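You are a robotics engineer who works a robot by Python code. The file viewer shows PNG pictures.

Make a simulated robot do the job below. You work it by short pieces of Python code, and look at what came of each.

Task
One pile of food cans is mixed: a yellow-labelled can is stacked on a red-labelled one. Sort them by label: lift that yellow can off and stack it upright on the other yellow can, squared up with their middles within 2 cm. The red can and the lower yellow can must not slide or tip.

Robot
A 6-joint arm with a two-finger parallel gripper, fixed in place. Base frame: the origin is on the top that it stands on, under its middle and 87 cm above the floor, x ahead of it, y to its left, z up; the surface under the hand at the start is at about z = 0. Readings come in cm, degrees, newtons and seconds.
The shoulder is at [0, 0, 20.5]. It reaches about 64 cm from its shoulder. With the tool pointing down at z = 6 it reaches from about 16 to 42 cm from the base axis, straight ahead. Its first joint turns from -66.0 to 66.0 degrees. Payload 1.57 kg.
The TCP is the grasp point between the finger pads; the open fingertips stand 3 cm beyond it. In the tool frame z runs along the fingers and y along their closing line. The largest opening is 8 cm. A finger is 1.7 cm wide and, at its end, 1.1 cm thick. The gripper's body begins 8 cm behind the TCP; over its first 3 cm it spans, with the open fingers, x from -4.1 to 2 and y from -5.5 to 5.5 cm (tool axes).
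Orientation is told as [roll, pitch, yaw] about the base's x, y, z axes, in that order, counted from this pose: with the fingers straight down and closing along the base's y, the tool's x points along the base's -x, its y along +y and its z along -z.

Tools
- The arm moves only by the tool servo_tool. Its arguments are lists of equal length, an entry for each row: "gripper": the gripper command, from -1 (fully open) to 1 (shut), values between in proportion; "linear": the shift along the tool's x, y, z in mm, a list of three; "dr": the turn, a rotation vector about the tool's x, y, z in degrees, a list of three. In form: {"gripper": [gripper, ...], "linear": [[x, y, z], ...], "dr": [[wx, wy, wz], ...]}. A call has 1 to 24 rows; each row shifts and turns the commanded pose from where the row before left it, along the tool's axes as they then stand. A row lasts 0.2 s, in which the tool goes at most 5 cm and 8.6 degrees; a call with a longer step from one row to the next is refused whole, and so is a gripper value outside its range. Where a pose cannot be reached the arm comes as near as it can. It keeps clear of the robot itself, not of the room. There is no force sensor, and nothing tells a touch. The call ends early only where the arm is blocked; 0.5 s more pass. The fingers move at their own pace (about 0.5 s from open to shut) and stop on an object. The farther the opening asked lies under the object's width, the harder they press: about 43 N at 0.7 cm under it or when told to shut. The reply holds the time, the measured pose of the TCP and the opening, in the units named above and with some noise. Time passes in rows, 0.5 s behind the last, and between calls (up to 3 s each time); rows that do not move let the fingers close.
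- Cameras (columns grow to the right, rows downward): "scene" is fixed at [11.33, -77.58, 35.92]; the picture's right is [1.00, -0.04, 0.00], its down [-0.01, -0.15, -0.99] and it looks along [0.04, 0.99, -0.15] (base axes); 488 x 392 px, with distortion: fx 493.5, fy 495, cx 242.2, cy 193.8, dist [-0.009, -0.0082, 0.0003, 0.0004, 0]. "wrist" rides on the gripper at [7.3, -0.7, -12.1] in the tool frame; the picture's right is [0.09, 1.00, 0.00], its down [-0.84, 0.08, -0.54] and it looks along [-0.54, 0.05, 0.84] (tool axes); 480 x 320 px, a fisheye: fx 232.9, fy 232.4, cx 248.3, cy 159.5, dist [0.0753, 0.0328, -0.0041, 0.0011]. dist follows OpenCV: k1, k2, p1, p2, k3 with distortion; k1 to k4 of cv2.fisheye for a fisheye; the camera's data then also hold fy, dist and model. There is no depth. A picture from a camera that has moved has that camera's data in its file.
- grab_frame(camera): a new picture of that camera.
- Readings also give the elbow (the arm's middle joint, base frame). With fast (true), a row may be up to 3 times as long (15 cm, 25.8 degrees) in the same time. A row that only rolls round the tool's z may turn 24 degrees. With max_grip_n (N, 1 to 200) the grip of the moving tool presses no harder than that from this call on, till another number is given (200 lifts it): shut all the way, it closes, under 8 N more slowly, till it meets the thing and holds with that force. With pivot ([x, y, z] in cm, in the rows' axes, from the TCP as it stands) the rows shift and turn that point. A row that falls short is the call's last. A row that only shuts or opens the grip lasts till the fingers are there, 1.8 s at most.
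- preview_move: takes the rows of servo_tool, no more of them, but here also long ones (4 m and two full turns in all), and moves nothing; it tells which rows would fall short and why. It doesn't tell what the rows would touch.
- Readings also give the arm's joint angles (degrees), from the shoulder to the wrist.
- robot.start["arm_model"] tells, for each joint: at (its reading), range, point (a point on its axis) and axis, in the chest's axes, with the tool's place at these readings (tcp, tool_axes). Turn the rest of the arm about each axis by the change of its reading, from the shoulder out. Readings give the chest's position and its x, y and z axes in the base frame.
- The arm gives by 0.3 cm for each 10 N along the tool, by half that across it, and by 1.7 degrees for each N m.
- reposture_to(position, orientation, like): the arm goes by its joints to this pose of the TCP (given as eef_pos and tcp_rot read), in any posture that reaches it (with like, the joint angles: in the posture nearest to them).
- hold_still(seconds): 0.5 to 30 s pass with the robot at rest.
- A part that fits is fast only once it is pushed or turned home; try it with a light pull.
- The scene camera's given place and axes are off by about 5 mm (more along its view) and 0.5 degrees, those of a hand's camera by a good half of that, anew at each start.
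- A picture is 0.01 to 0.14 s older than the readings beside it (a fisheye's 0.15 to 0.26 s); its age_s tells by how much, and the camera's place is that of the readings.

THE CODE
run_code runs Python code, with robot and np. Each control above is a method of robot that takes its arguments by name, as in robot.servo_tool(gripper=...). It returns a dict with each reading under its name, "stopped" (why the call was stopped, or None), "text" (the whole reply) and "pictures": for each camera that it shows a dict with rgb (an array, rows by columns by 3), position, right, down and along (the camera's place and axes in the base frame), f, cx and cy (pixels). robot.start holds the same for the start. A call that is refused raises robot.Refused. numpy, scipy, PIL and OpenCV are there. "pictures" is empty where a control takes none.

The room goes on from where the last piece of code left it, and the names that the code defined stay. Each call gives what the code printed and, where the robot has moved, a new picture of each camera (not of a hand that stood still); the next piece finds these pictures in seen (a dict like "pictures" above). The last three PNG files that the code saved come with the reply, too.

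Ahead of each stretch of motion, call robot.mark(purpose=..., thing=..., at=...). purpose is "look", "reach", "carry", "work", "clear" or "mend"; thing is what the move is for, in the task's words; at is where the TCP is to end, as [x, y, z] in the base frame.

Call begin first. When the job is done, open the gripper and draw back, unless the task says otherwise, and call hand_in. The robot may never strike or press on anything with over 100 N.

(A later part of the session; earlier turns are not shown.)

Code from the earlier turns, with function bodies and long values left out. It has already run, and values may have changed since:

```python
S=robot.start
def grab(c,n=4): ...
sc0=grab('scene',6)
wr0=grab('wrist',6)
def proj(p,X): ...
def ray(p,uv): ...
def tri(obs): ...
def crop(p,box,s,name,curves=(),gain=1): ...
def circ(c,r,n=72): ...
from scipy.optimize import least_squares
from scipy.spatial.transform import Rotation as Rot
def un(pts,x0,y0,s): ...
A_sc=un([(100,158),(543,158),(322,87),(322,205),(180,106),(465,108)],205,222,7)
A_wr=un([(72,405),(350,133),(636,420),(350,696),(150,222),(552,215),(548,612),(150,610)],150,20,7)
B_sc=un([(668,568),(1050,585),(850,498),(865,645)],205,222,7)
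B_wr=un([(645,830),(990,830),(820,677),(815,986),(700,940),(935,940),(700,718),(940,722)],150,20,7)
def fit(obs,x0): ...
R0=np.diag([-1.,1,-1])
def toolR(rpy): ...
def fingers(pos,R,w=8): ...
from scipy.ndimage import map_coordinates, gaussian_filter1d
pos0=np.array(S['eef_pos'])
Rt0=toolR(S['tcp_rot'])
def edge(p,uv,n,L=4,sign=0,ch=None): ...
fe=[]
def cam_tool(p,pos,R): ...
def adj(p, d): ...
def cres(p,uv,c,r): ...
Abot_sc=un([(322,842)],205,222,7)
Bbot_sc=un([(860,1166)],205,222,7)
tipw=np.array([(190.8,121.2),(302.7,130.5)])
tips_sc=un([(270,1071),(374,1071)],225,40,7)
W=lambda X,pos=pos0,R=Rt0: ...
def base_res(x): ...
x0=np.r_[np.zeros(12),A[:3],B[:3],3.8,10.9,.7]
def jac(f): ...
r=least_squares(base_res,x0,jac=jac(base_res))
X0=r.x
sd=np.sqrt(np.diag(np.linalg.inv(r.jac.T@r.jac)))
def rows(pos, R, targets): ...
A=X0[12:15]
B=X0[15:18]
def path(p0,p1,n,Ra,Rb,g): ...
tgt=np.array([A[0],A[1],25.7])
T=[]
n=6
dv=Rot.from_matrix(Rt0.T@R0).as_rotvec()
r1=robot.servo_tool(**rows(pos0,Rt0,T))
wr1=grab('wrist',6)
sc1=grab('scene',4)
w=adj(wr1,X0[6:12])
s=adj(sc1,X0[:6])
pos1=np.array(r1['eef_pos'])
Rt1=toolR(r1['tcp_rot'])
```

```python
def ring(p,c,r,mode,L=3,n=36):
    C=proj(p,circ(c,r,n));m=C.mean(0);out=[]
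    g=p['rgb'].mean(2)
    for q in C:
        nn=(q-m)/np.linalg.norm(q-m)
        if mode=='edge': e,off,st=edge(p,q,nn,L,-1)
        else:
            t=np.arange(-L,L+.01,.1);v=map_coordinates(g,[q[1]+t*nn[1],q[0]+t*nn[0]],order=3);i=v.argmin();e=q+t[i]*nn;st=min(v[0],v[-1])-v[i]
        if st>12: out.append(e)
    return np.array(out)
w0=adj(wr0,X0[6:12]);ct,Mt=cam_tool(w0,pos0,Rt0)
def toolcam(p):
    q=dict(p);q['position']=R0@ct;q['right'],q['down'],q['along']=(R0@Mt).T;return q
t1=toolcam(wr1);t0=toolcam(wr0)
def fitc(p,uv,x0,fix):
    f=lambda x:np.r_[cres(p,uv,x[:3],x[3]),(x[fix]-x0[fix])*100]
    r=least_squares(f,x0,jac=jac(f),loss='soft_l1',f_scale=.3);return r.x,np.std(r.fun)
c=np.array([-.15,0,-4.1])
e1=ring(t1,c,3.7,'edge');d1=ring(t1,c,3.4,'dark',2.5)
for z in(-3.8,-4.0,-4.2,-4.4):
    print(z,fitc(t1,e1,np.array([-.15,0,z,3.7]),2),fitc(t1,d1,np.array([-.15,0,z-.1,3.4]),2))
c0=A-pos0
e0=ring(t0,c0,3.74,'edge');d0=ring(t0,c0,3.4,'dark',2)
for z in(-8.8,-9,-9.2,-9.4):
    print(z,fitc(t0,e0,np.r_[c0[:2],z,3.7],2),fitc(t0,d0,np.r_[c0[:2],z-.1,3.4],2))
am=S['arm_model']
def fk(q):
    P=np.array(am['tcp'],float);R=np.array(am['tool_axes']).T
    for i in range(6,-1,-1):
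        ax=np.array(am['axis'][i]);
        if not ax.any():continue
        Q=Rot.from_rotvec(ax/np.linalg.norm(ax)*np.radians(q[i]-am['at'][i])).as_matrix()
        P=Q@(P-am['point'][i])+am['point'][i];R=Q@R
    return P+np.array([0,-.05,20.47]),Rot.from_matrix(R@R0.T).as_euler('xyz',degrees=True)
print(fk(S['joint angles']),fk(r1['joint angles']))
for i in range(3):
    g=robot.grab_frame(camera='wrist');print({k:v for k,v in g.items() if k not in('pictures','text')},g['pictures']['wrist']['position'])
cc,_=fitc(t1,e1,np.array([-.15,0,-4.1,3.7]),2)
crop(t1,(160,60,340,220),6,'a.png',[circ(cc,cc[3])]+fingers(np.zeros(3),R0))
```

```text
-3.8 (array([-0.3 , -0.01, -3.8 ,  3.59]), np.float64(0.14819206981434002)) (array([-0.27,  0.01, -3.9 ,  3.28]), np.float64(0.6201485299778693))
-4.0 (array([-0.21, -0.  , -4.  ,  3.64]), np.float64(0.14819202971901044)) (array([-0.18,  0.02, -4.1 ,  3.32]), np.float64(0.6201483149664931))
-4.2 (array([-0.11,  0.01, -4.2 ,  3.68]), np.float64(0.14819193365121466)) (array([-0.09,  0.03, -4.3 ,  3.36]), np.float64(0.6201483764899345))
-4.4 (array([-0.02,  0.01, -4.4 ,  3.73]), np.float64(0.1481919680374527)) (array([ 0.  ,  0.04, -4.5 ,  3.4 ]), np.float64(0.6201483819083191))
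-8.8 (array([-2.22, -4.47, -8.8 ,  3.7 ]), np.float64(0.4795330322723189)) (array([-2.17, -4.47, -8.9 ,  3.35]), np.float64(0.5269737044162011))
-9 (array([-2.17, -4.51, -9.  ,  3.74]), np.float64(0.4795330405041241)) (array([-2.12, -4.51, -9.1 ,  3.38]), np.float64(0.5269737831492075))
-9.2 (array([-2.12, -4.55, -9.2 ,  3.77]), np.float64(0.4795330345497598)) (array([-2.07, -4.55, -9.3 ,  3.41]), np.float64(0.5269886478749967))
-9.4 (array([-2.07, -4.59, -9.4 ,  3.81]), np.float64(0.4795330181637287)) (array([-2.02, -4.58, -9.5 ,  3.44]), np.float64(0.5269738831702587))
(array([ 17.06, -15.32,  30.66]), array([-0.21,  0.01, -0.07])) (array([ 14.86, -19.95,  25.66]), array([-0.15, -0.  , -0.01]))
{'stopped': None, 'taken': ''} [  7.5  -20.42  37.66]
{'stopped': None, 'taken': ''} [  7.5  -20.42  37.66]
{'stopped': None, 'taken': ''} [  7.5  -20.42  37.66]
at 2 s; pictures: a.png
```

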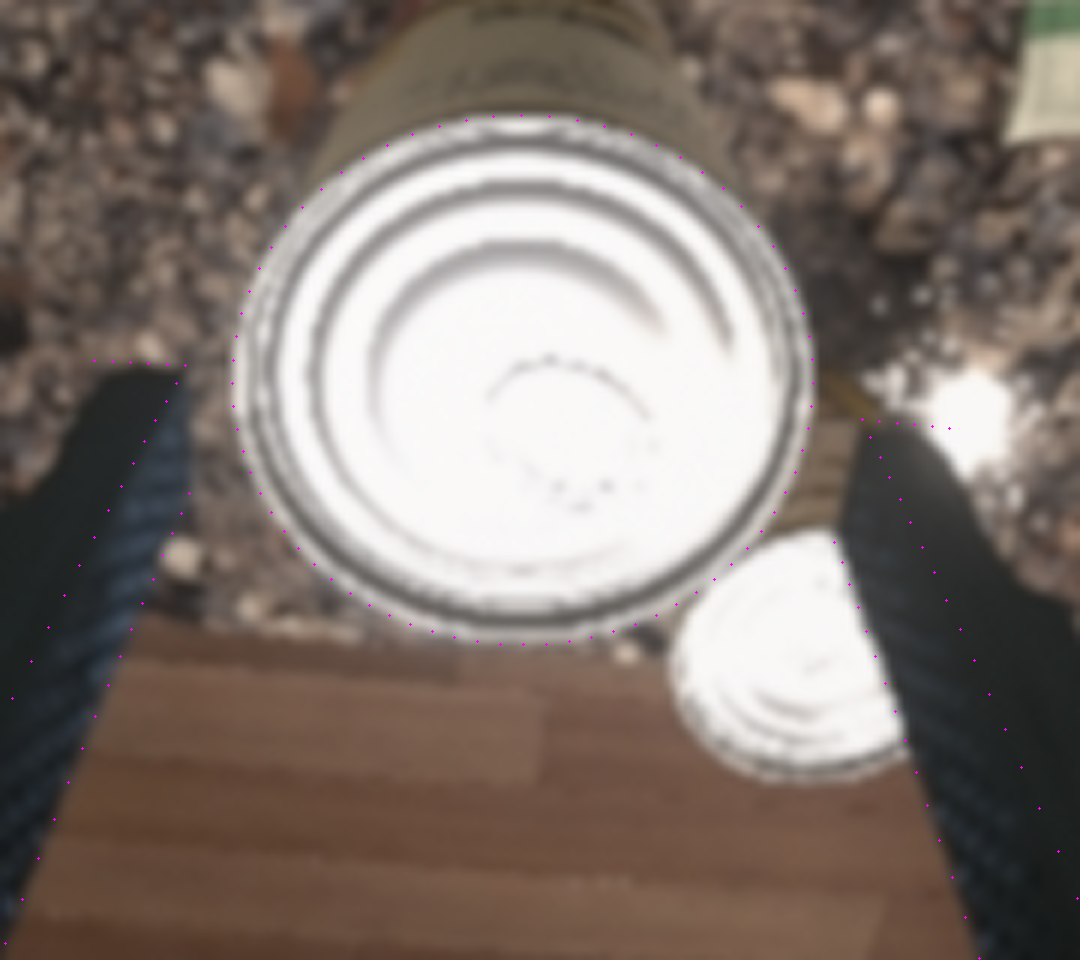

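```python
def ease(n): 
    t=np.arange(n+1)/n;return t*t*(3-2*t)
s_=np.diff(ease(7));sx=np.array([.5,.5,0,0,0,0,0])
robot.mark(purpose="reach",thing="yellow can on the red can",at=[14.75,-19.85,19.0])
r2=robot.servo_tool(gripper=[-1]*7,linear=[[1.5*a,0.2*b,67*b] for a,b in zip(sx,s_)],dr=[[0,0,0]]*7);print(r2['text'])
print(fk(r2['joint angles']))
wr2=grab('wrist',4);sc2=grab('scene',4);print(wr2['position'])
t2=toolcam(wr2)
crop(t2,(130,90,370,300),5,'a.png',[circ([0,0,2.6],3.68)]+fingers(np.zeros(3),R0))
crop(adj(sc2,X0[:6]),(205,200,365,392),6,'b.png',[circ(A,X0[18]),circ(B,X0[18])])
```

```text
time_s: 3.4
eef_pos: [14.68, -19.9, 19.04]
tcp_rot: [-0.1, -0.1, 0.1]
grip_width: 7.99
joint angles: [44.0, 6.7, 0.0, 97.1, -0.1, 76.1, -43.9]
elbow: [3.69, -3.59, 42.75]
joints allow a turn about the tool's z of: [210.0, -120.0]
chest position: [0.0, -0.05, 20.47]
chest axes: [[1.0, 0.0, 0.0], [0.0, 1.0, 0.0], [0.0, 0.0, 1.0]]
(array([ 14.67, -19.89,  19.  ]), array([-0.14, -0.  , -0.07]))
[  7.29 -20.41  31.13]
at 3 s; pictures: scene, wrist, a.png, b.png
```

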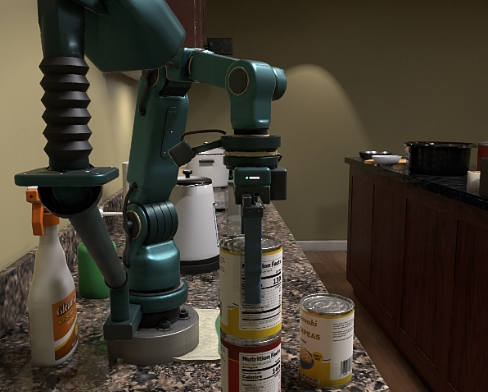

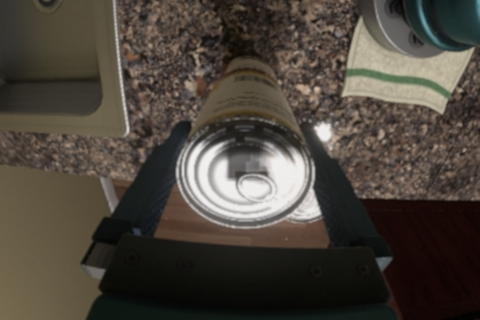

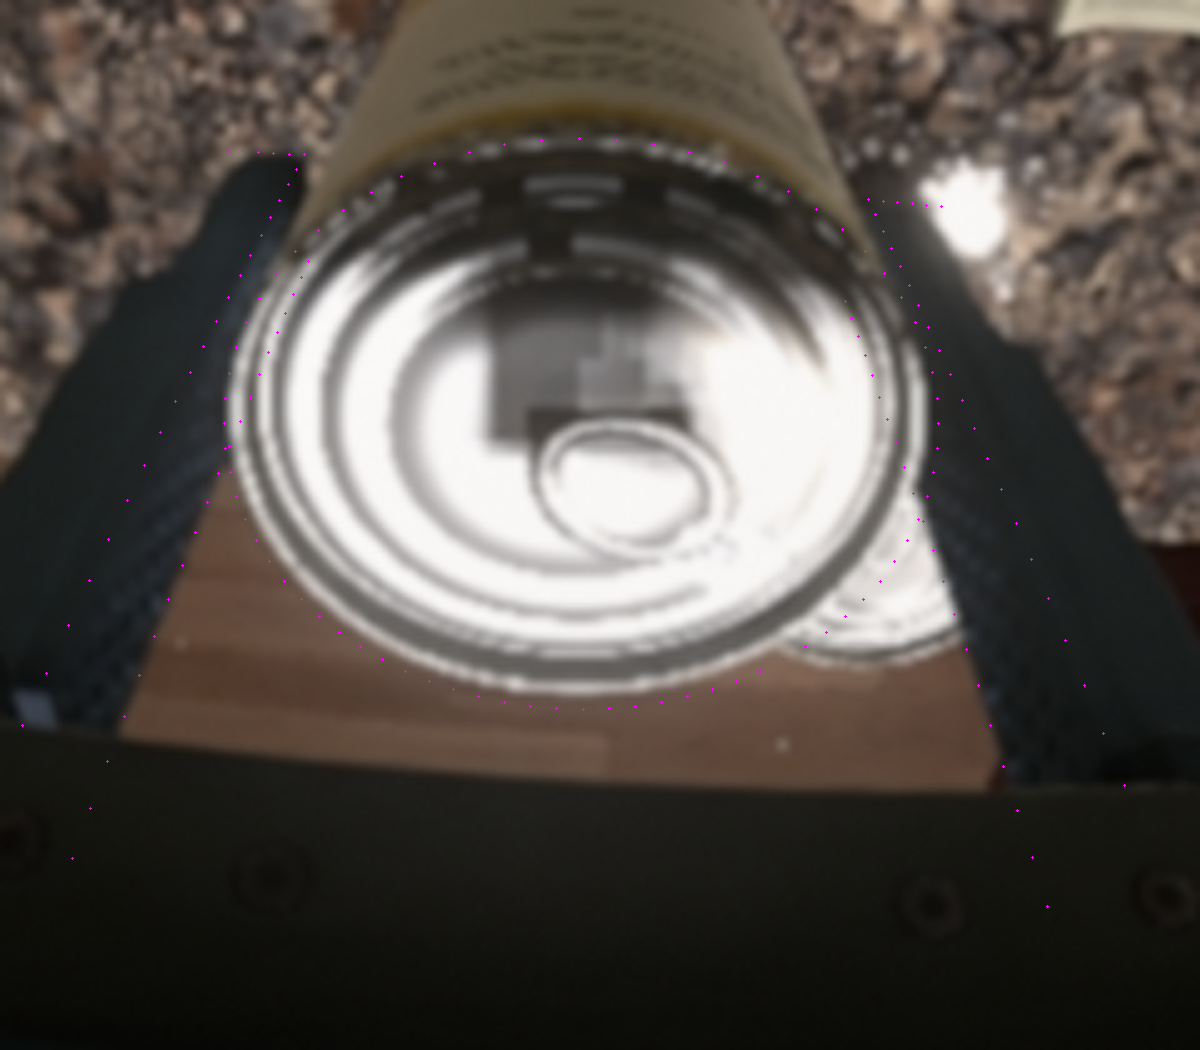

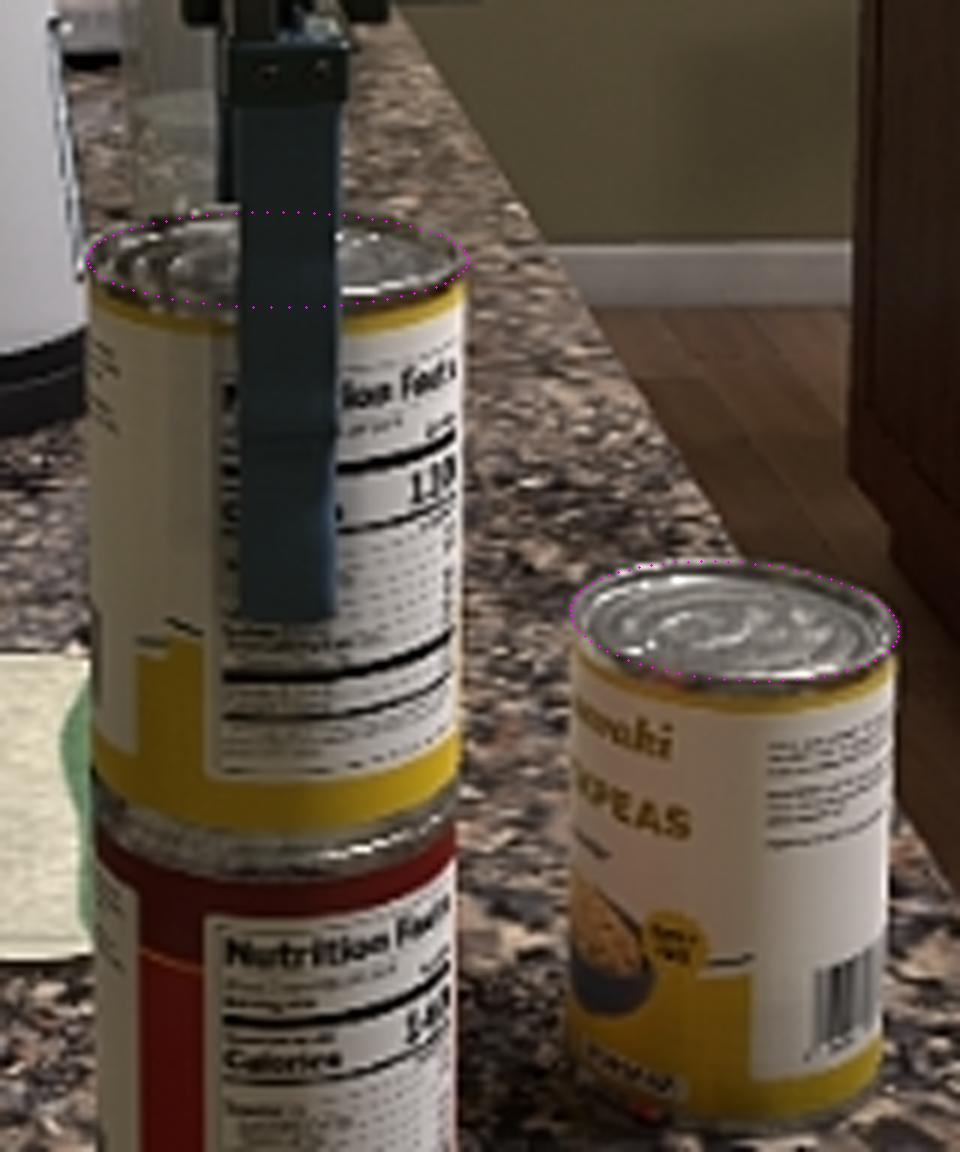

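```python
robot.mark(purpose="reach",thing="yellow can on the red can",at=[14.7,-19.9,19.0])
r3=robot.servo_tool(gripper=[1],linear=[[0,0,0]],dr=[[0,0,0]],max_grip_n=30);print(r3['text'])
wr3=grab('wrist',3);sc3=grab('scene',3)
if 6.8<r3['grip_width']<7.7:
    P0=np.array([14.7,-19.89,19.0]);D=np.array([11.08,8.24,0]);P1=P0+D+[0,0,1.2]
    n=16;T=[]
    sm=lambda t:(lambda u:u*u*(3-2*u))(np.clip(t,0,1))
    for i in range(1,n+1):
        z=2.8*sm(i/6)-1.6*sm((i-12)/4)
        T.append((P0+D*sm((i-4)/10.5)+[0,0,z],R0,1))
    print(np.array([t[0] for t in T]))
    robot.mark(purpose="carry",thing="yellow can, onto the other yellow can",at=P1.tolist())
    r4=robot.servo_tool(**rows(P0,R0,T));print(r4['text']);print(fk(r4['joint angles']))
    wr4=grab('wrist',4);sc4=grab('scene',6);print(wr4['position'])
    s=adj(sc4,X0[:6])
    crop(s,(205,210,385,392),6,'a.png',[circ(B+[0,0,10.8+1.2],X0[18]),circ(B,X0[18]),circ(A-[0,0,10.8],X0[18])])
    crop(toolcam(wr4),(130,20,370,260),4,'b.png')
    crop(toolcam(wr3),(130,20,370,260),4,'c.png')
```

```text
time_s: 4.3
eef_pos: [14.68, -19.91, 19.04]
tcp_rot: [-0.1, -0.1, 0.1]
grip_width: 7.46
joint angles: [44.0, 6.7, 0.0, 97.1, -0.1, 76.2, -44.0]
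elbow: [3.4, -3.55, 42.69]
joints allow a turn about the tool's z of: [210.0, -120.0]
chest position: [0.0, -0.05, 20.47]
chest axes: [[1.0, 0.0, 0.0], [0.0, 1.0, 0.0], [0.0, 0.0, 1.0]]
[[ 14.7  -19.89  19.21]
 [ 14.7  -19.89  19.73]
 [ 14.7  -19.89  20.4 ]
 [ 14.7  -19.89  21.07]
 [ 14.98 -19.68  21.59]
 [ 15.75 -19.11  21.8 ]
 [ 16.9  -18.26  21.8 ]
 [ 18.3  -17.21  21.8 ]
 [ 19.84 -16.06  21.8 ]
 [ 21.42 -14.89  21.8 ]
 [ 22.91 -13.79  21.8 ]
 [ 24.19 -12.83  21.8 ]
 [ 25.17 -12.11  21.55]
 [ 25.71 -11.7   21.  ]
 [ 25.78 -11.65  20.45]
 [ 25.78 -11.65  20.2 ]]
time_s: 7.9
eef_pos: [25.76, -11.64, 20.16]
tcp_rot: [-0.1, -0.1, 0.1]
grip_width: 7.46
joint angles: [15.9, 16.1, 0.0, 81.1, -0.1, 82.8, -15.9]
elbow: [8.22, -2.13, 41.63]
joints allow a turn about the tool's z of: [180.0, -150.0]
chest position: [0.0, -0.05, 20.47]
chest axes: [[1.0, 0.0, 0.0], [0.0, 1.0, 0.0], [0.0, 0.0, 1.0]]
(array([ 25.82, -11.64,  20.13]), array([-0.1 ,  0.03,  0.02]))
[ 18.39 -12.07  32.22]
at 8 s; pictures: scene, wrist, a.png, b.png, c.png
```

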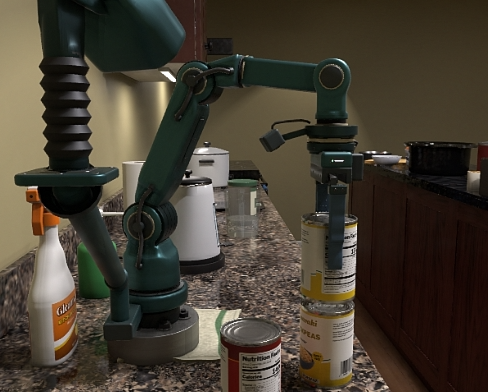

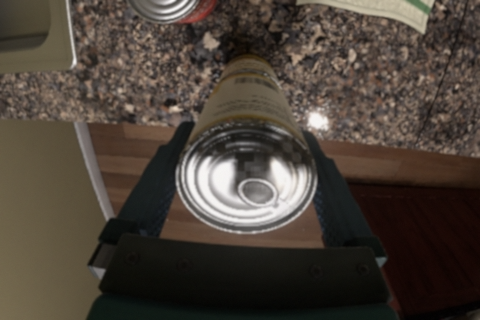

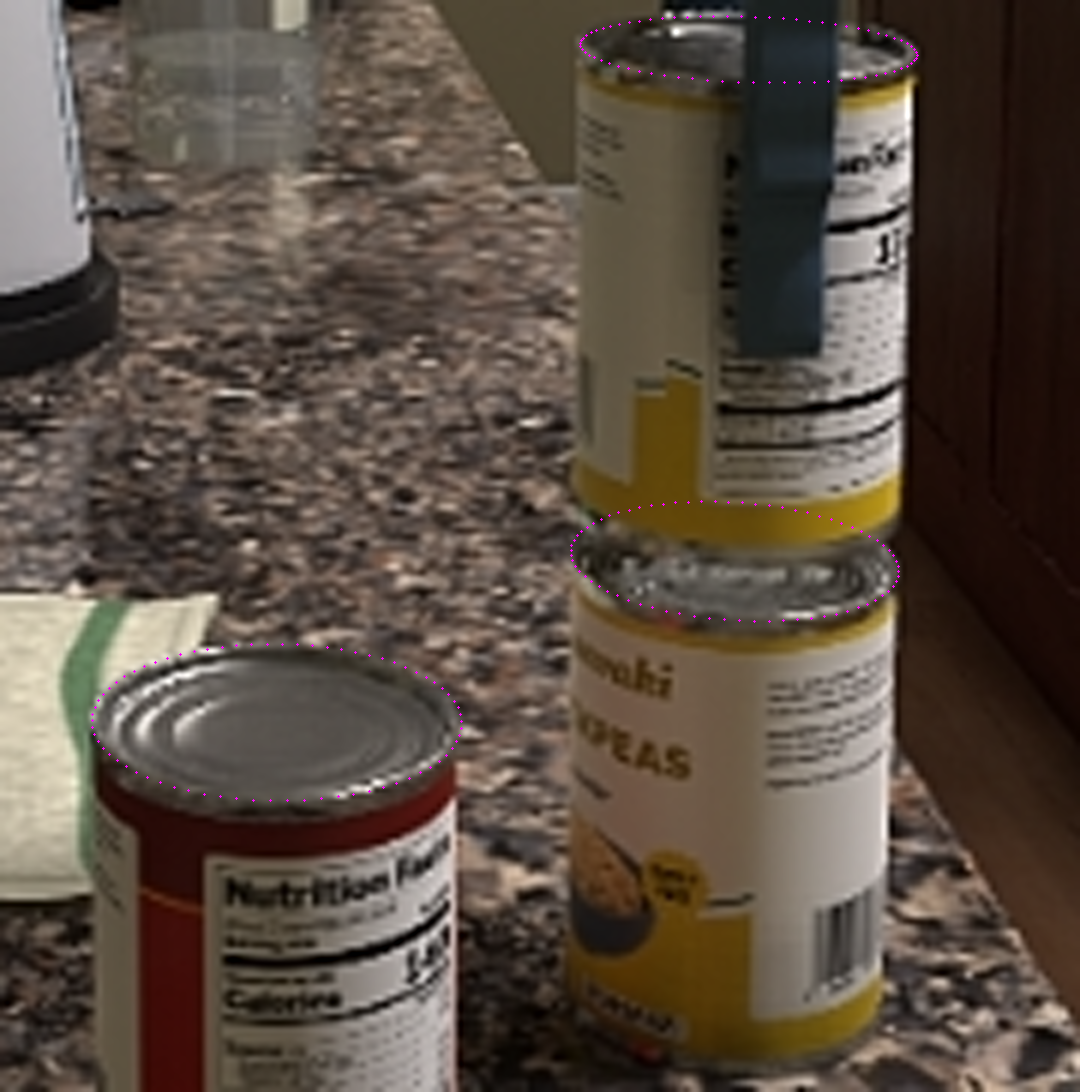

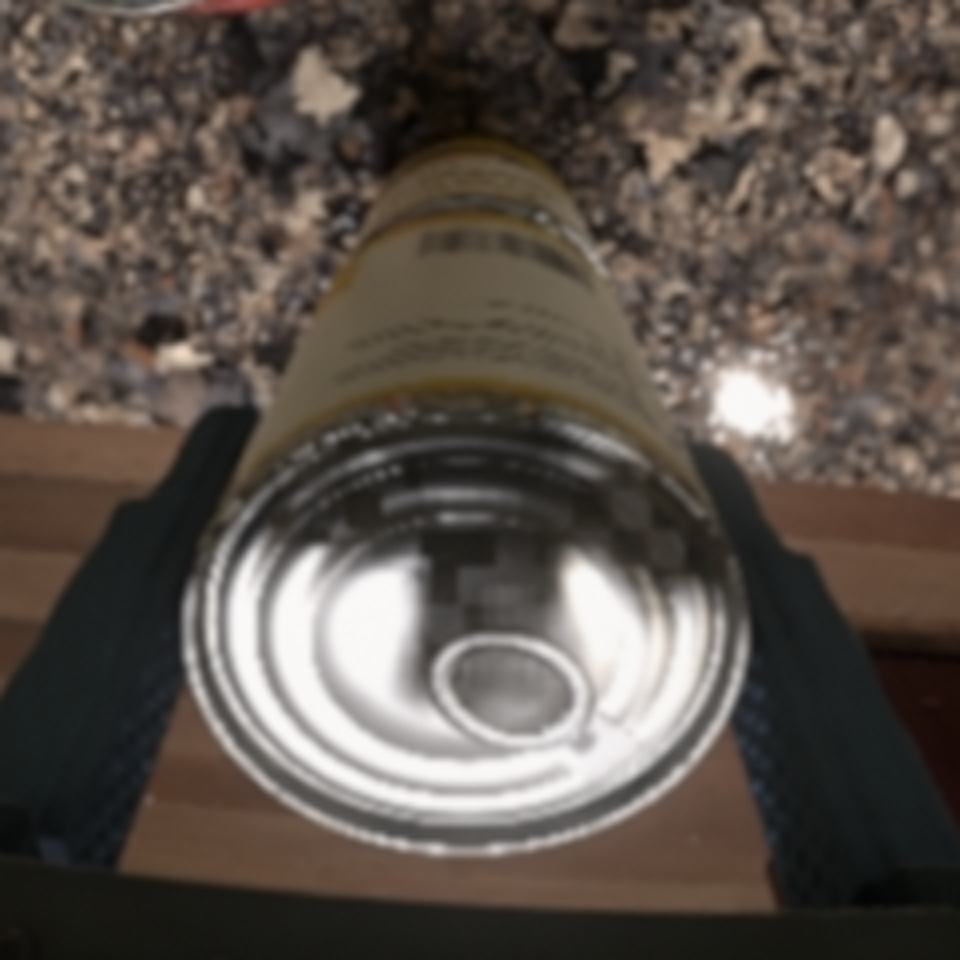

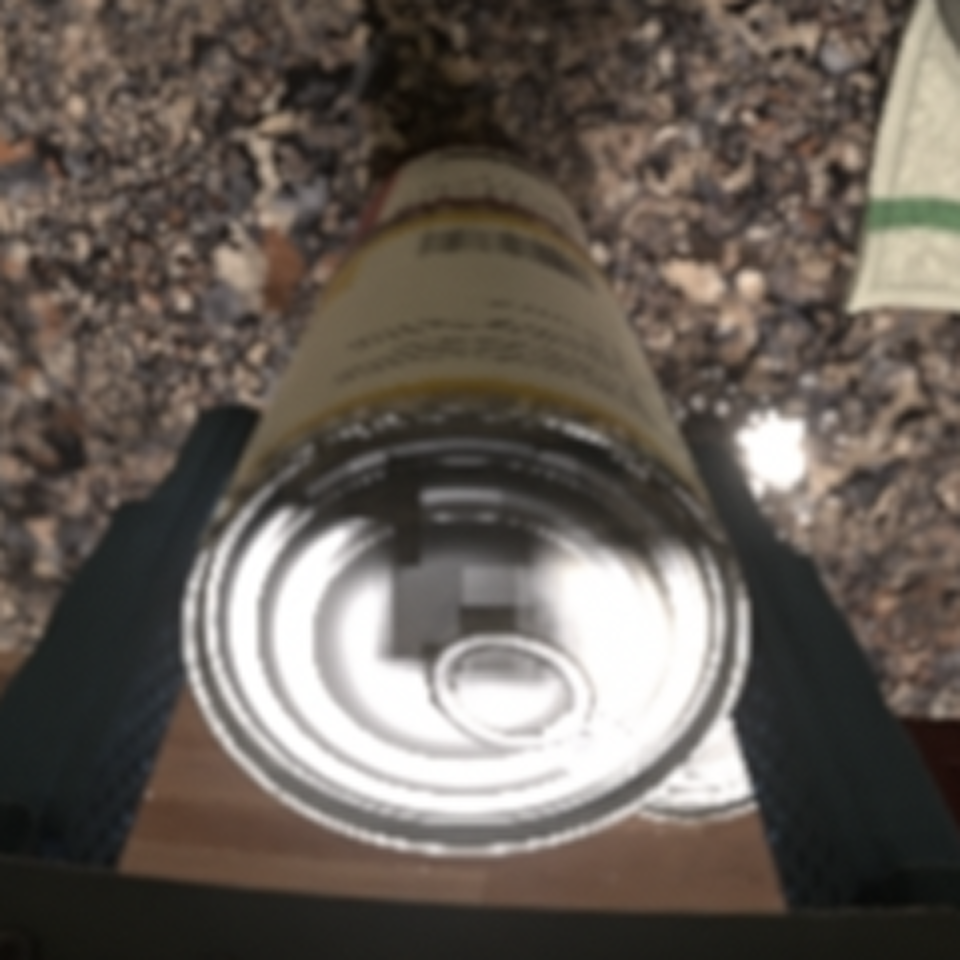

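```python
robot.mark(purpose="carry",thing="yellow can, onto the other yellow can",at=[25.78,-11.65,18.9])
r5=robot.servo_tool(gripper=[1]*5,linear=[[0,0,z] for z in(3,4,3,2,1)],dr=[[0,0,0]]*5);print(r5['text']);print(fk(r5['joint angles']))
wr5=grab('wrist',4);sc5=grab('scene',6);print(wr5['position'])
s=adj(sc5,X0[:6])
crop(s,(285,210,375,392),6,'a.png',[circ(B+[0,0,10.8],X0[18])])
crop(s,(290,285,365,330),14,'c.png',gain=1.4)
crop(toolcam(wr5),(130,20,370,260),4,'b.png')
```

```text
time_s: 9.2
eef_pos: [25.72, -11.59, 19.08]
tcp_rot: [-0.1, -0.1, 0.1]
grip_width: 7.46
joint angles: [16.0, 16.2, 0.0, 84.2, -0.1, 79.5, -15.9]
elbow: [8.28, -2.47, 41.68]
joints allow a turn about the tool's z of: [180.0, -150.0]
chest position: [0.0, -0.05, 20.47]
chest axes: [[1.0, 0.0, 0.0], [0.0, 1.0, 0.0], [0.0, 0.0, 1.0]]
(array([ 25.84, -11.7 ,  19.03]), array([-0.13, -0.07, -0.08]))
[ 18.4  -12.19  31.23]
at 9 s; pictures: scene, wrist, a.png, c.png, b.png
```

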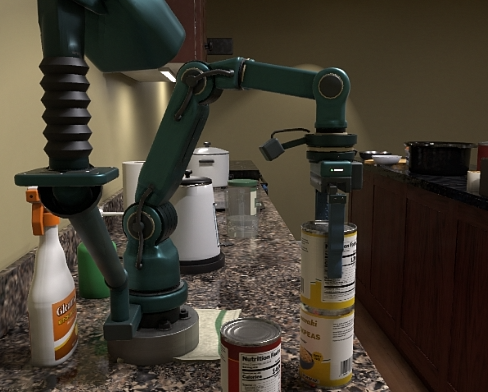

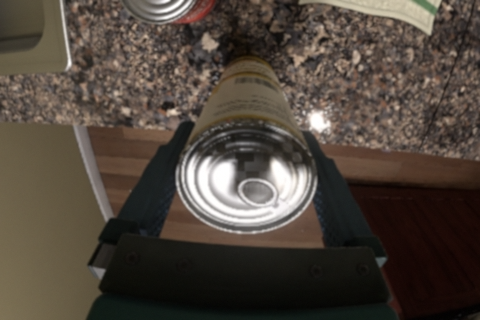

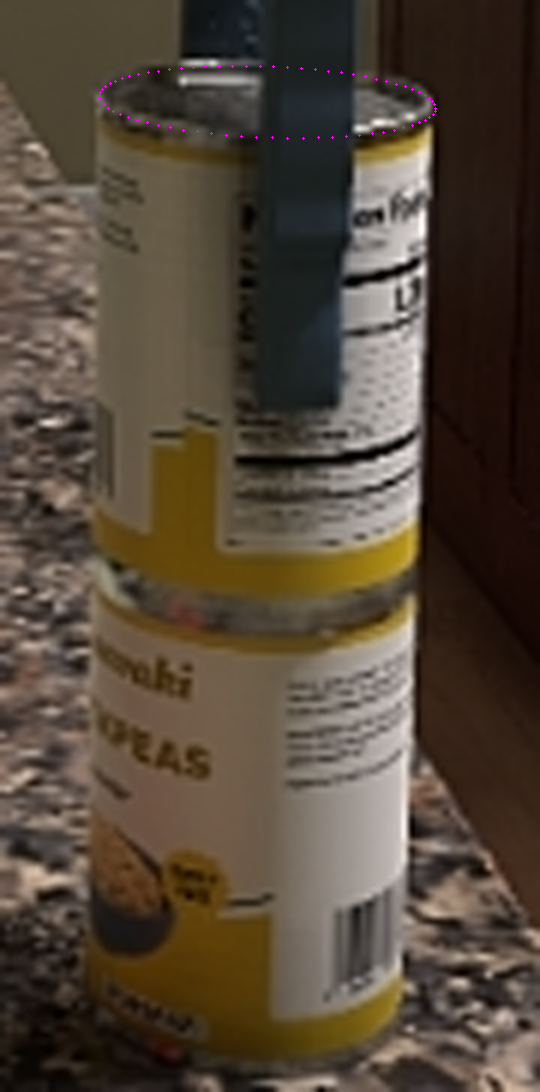

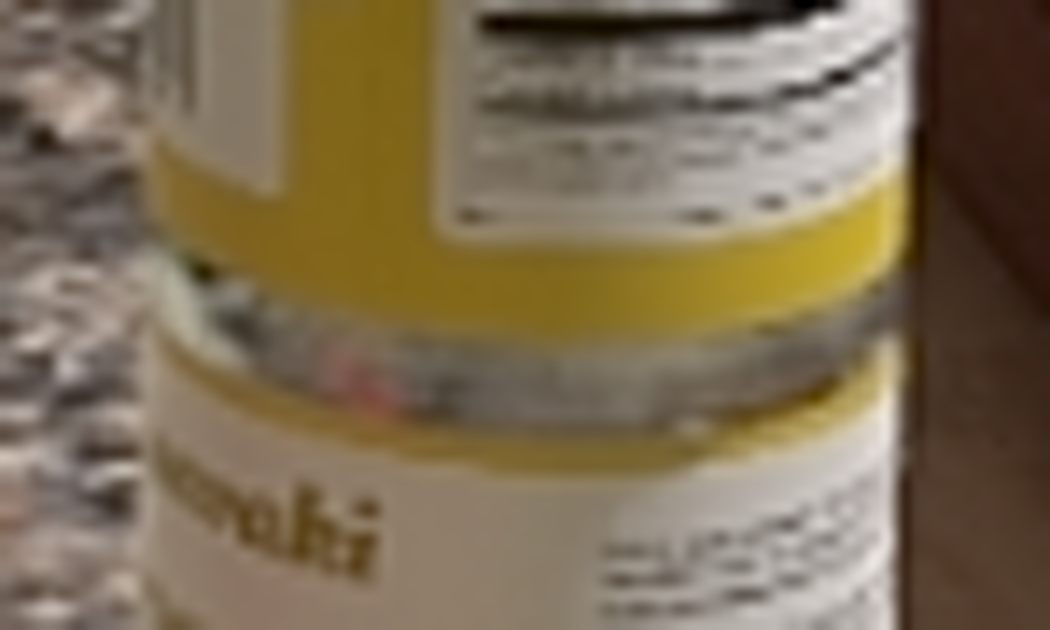

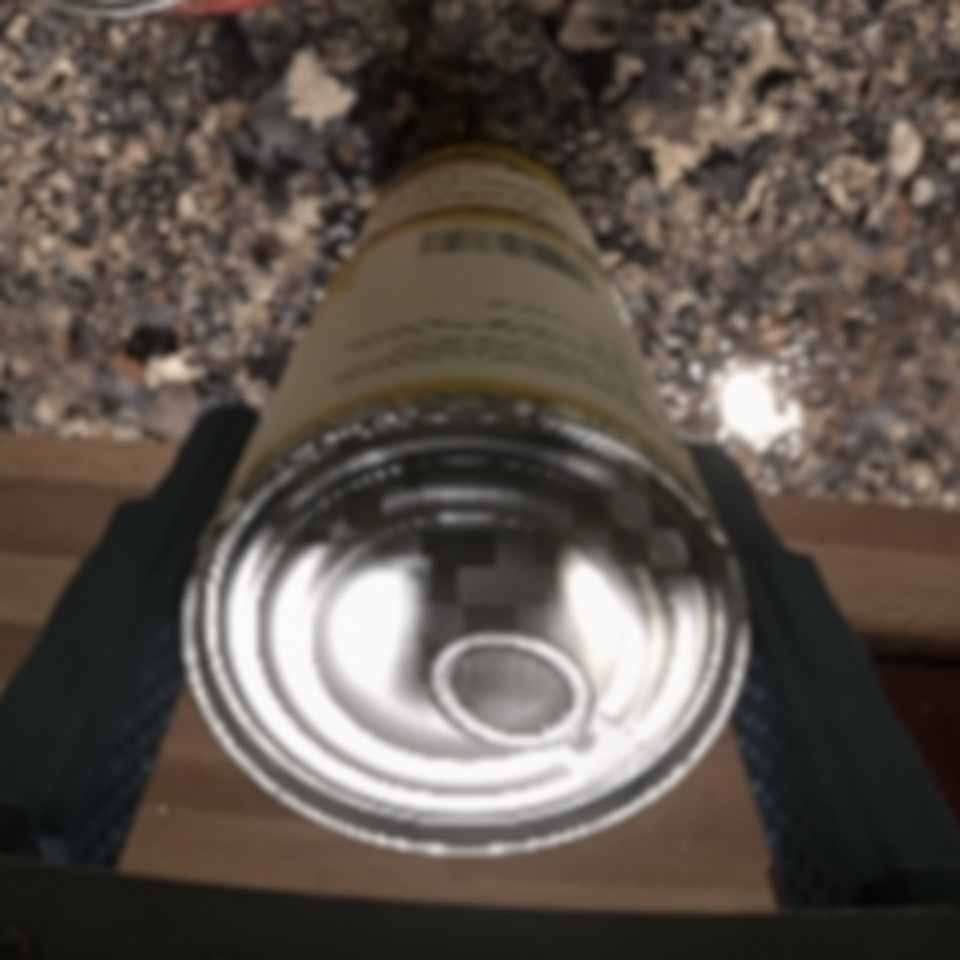

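```python
P=np.array([25.78,-11.65,19.0])
pts=[(0,0,.6),(0,0,2),(0,0,3.9),(0,0,5.8),(0,0,7.5),(-.7,0,8.9),(-1.7,0,9.9),(-2.4,0,10.4)]
mv=rows(P,R0,[(P+np.array(d),R0,-1) for d in pts])
pv=robot.preview_move(**mv)['text'];print(pv)
robot.mark(purpose="clear",thing="yellow can, stacked on the other yellow can",at=(P+pts[-1]).tolist())
r6=robot.servo_tool(gripper=[-1],linear=[[0,0,0]],dr=[[0,0,0]]);print(r6['text'])
if r6['grip_width']>7.9 and 'would fall short: row' not in pv:
    r7=robot.servo_tool(**mv);print(r7['text'])
wr7=grab('wrist',4);sc7=grab('scene',6)
s=adj(sc7,X0[:6]);w=adj(wr7,X0[6:12])
cs=[circ(B+[0,0,10.8],X0[18]),circ(B,X0[18]),circ(A-[0,0,10.8],X0[18])]
crop(s,(205,210,385,392),6,'a.png',cs)
crop(w,(130,0,370,220),4,'b.png',cs)
```

```text
every row is in reach
time_s: 9.7
eef_pos: [25.82, -11.6, 18.97]
tcp_rot: [-0.1, -0.1, 0.1]
grip_width: 7.95
joint angles: [16.0, 16.2, 0.0, 84.5, -0.1, 79.3, -15.9]
elbow: [8.28, -2.47, 41.68]
joints allow a turn about the tool's z of: [180.0, -150.0]
chest position: [0.0, -0.05, 20.47]
chest axes: [[1.0, 0.0, 0.0], [0.0, 1.0, 0.0], [0.0, 0.0, 1.0]]
time_s: 11.7
eef_pos: [23.47, -11.62, 29.16]
tcp_rot: [-0.1, -0.1, 0.1]
grip_width: 7.95
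joint angles: [17.3, 16.2, 0.0, 53.2, -0.1, 110.5, -17.3]
elbow: [8.34, -2.64, 41.5]
joints allow a turn about the tool's z of: [190.0, -150.0]
chest position: [0.0, -0.05, 20.47]
chest axes: [[1.0, 0.0, 0.0], [0.0, 1.0, 0.0], [0.0, 0.0, 1.0]]
at 12 s; pictures: scene, wrist, a.png, b.png
```

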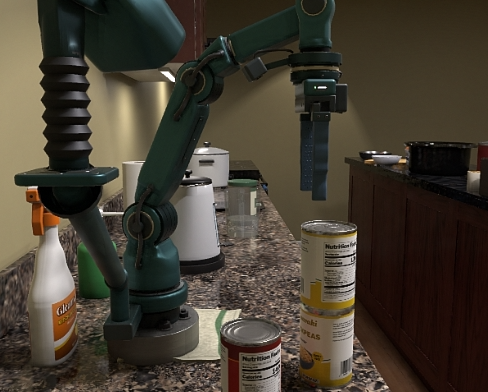

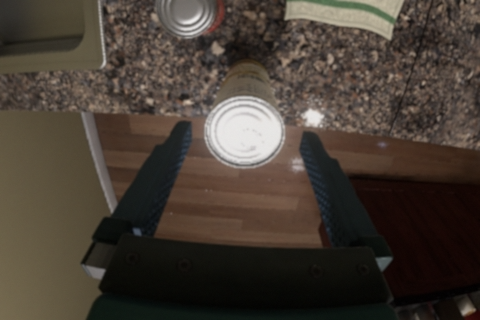

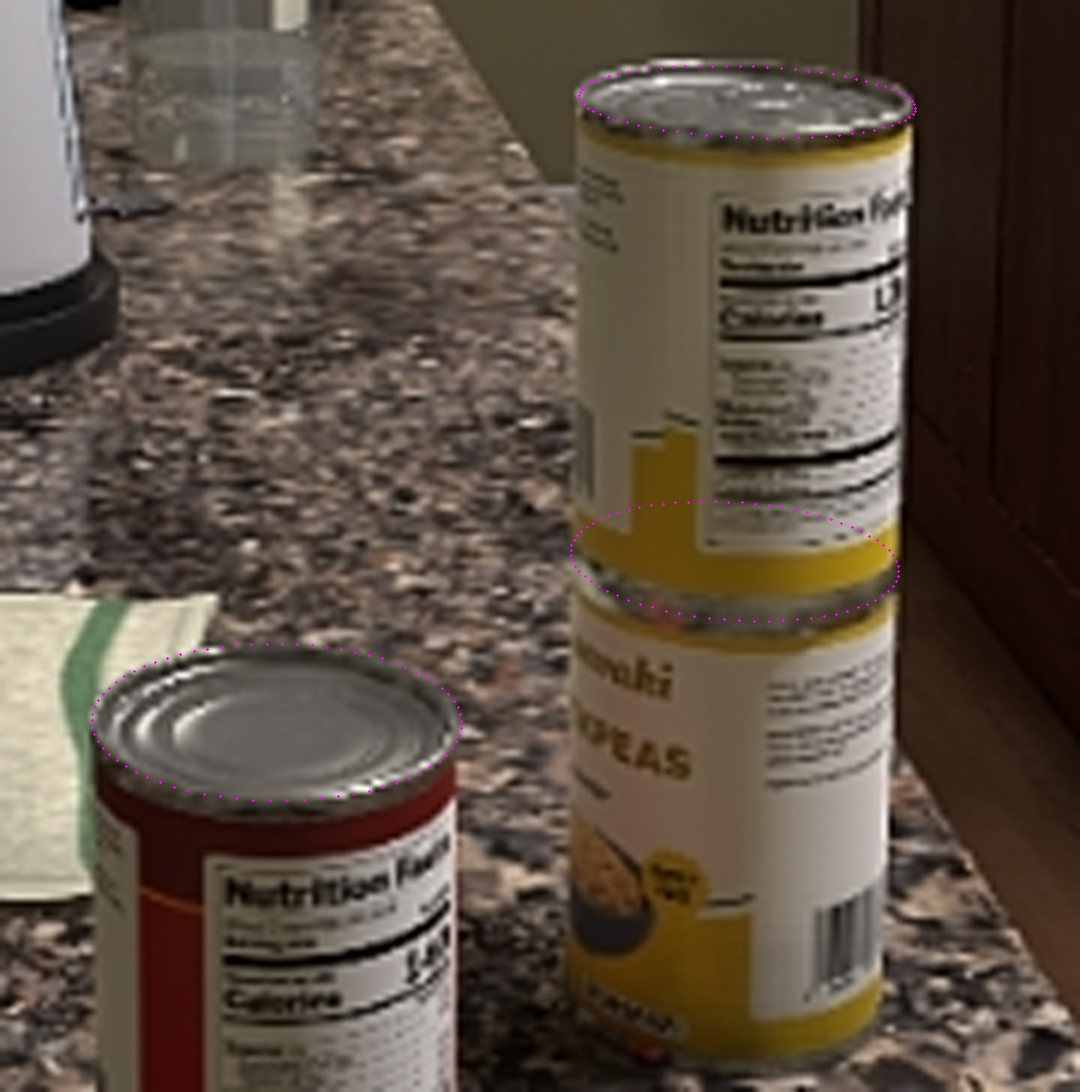

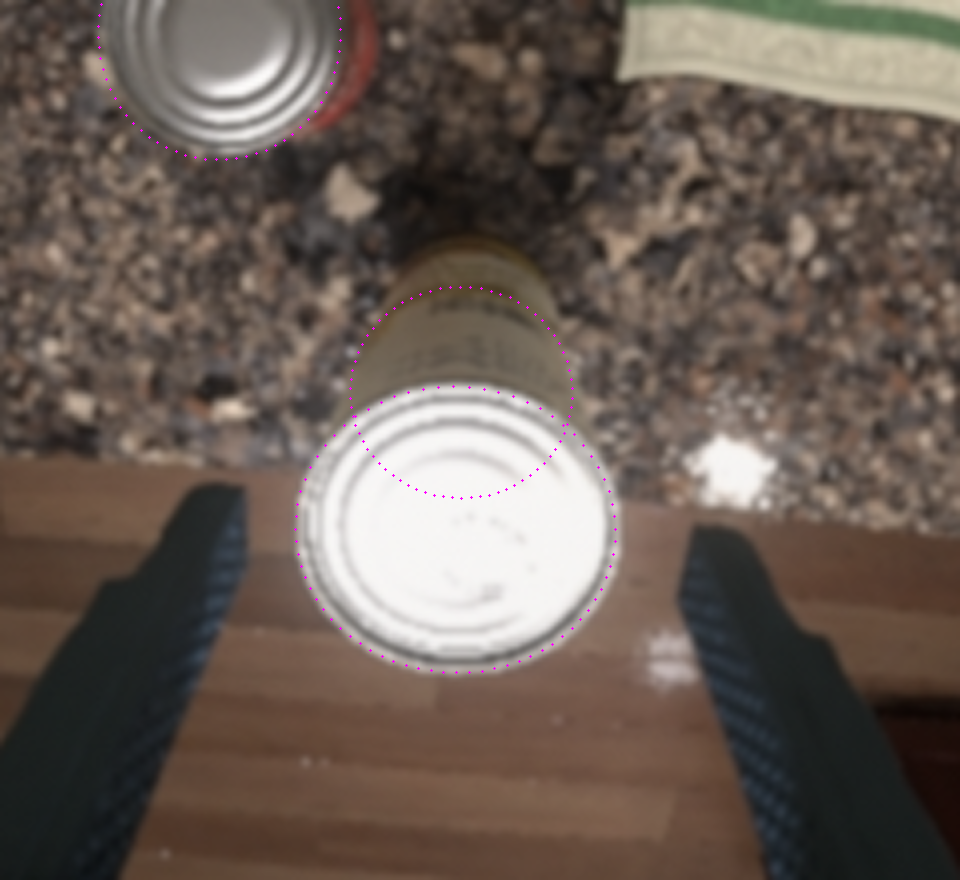

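Request:
hand_in()

```text
Handed in.
```

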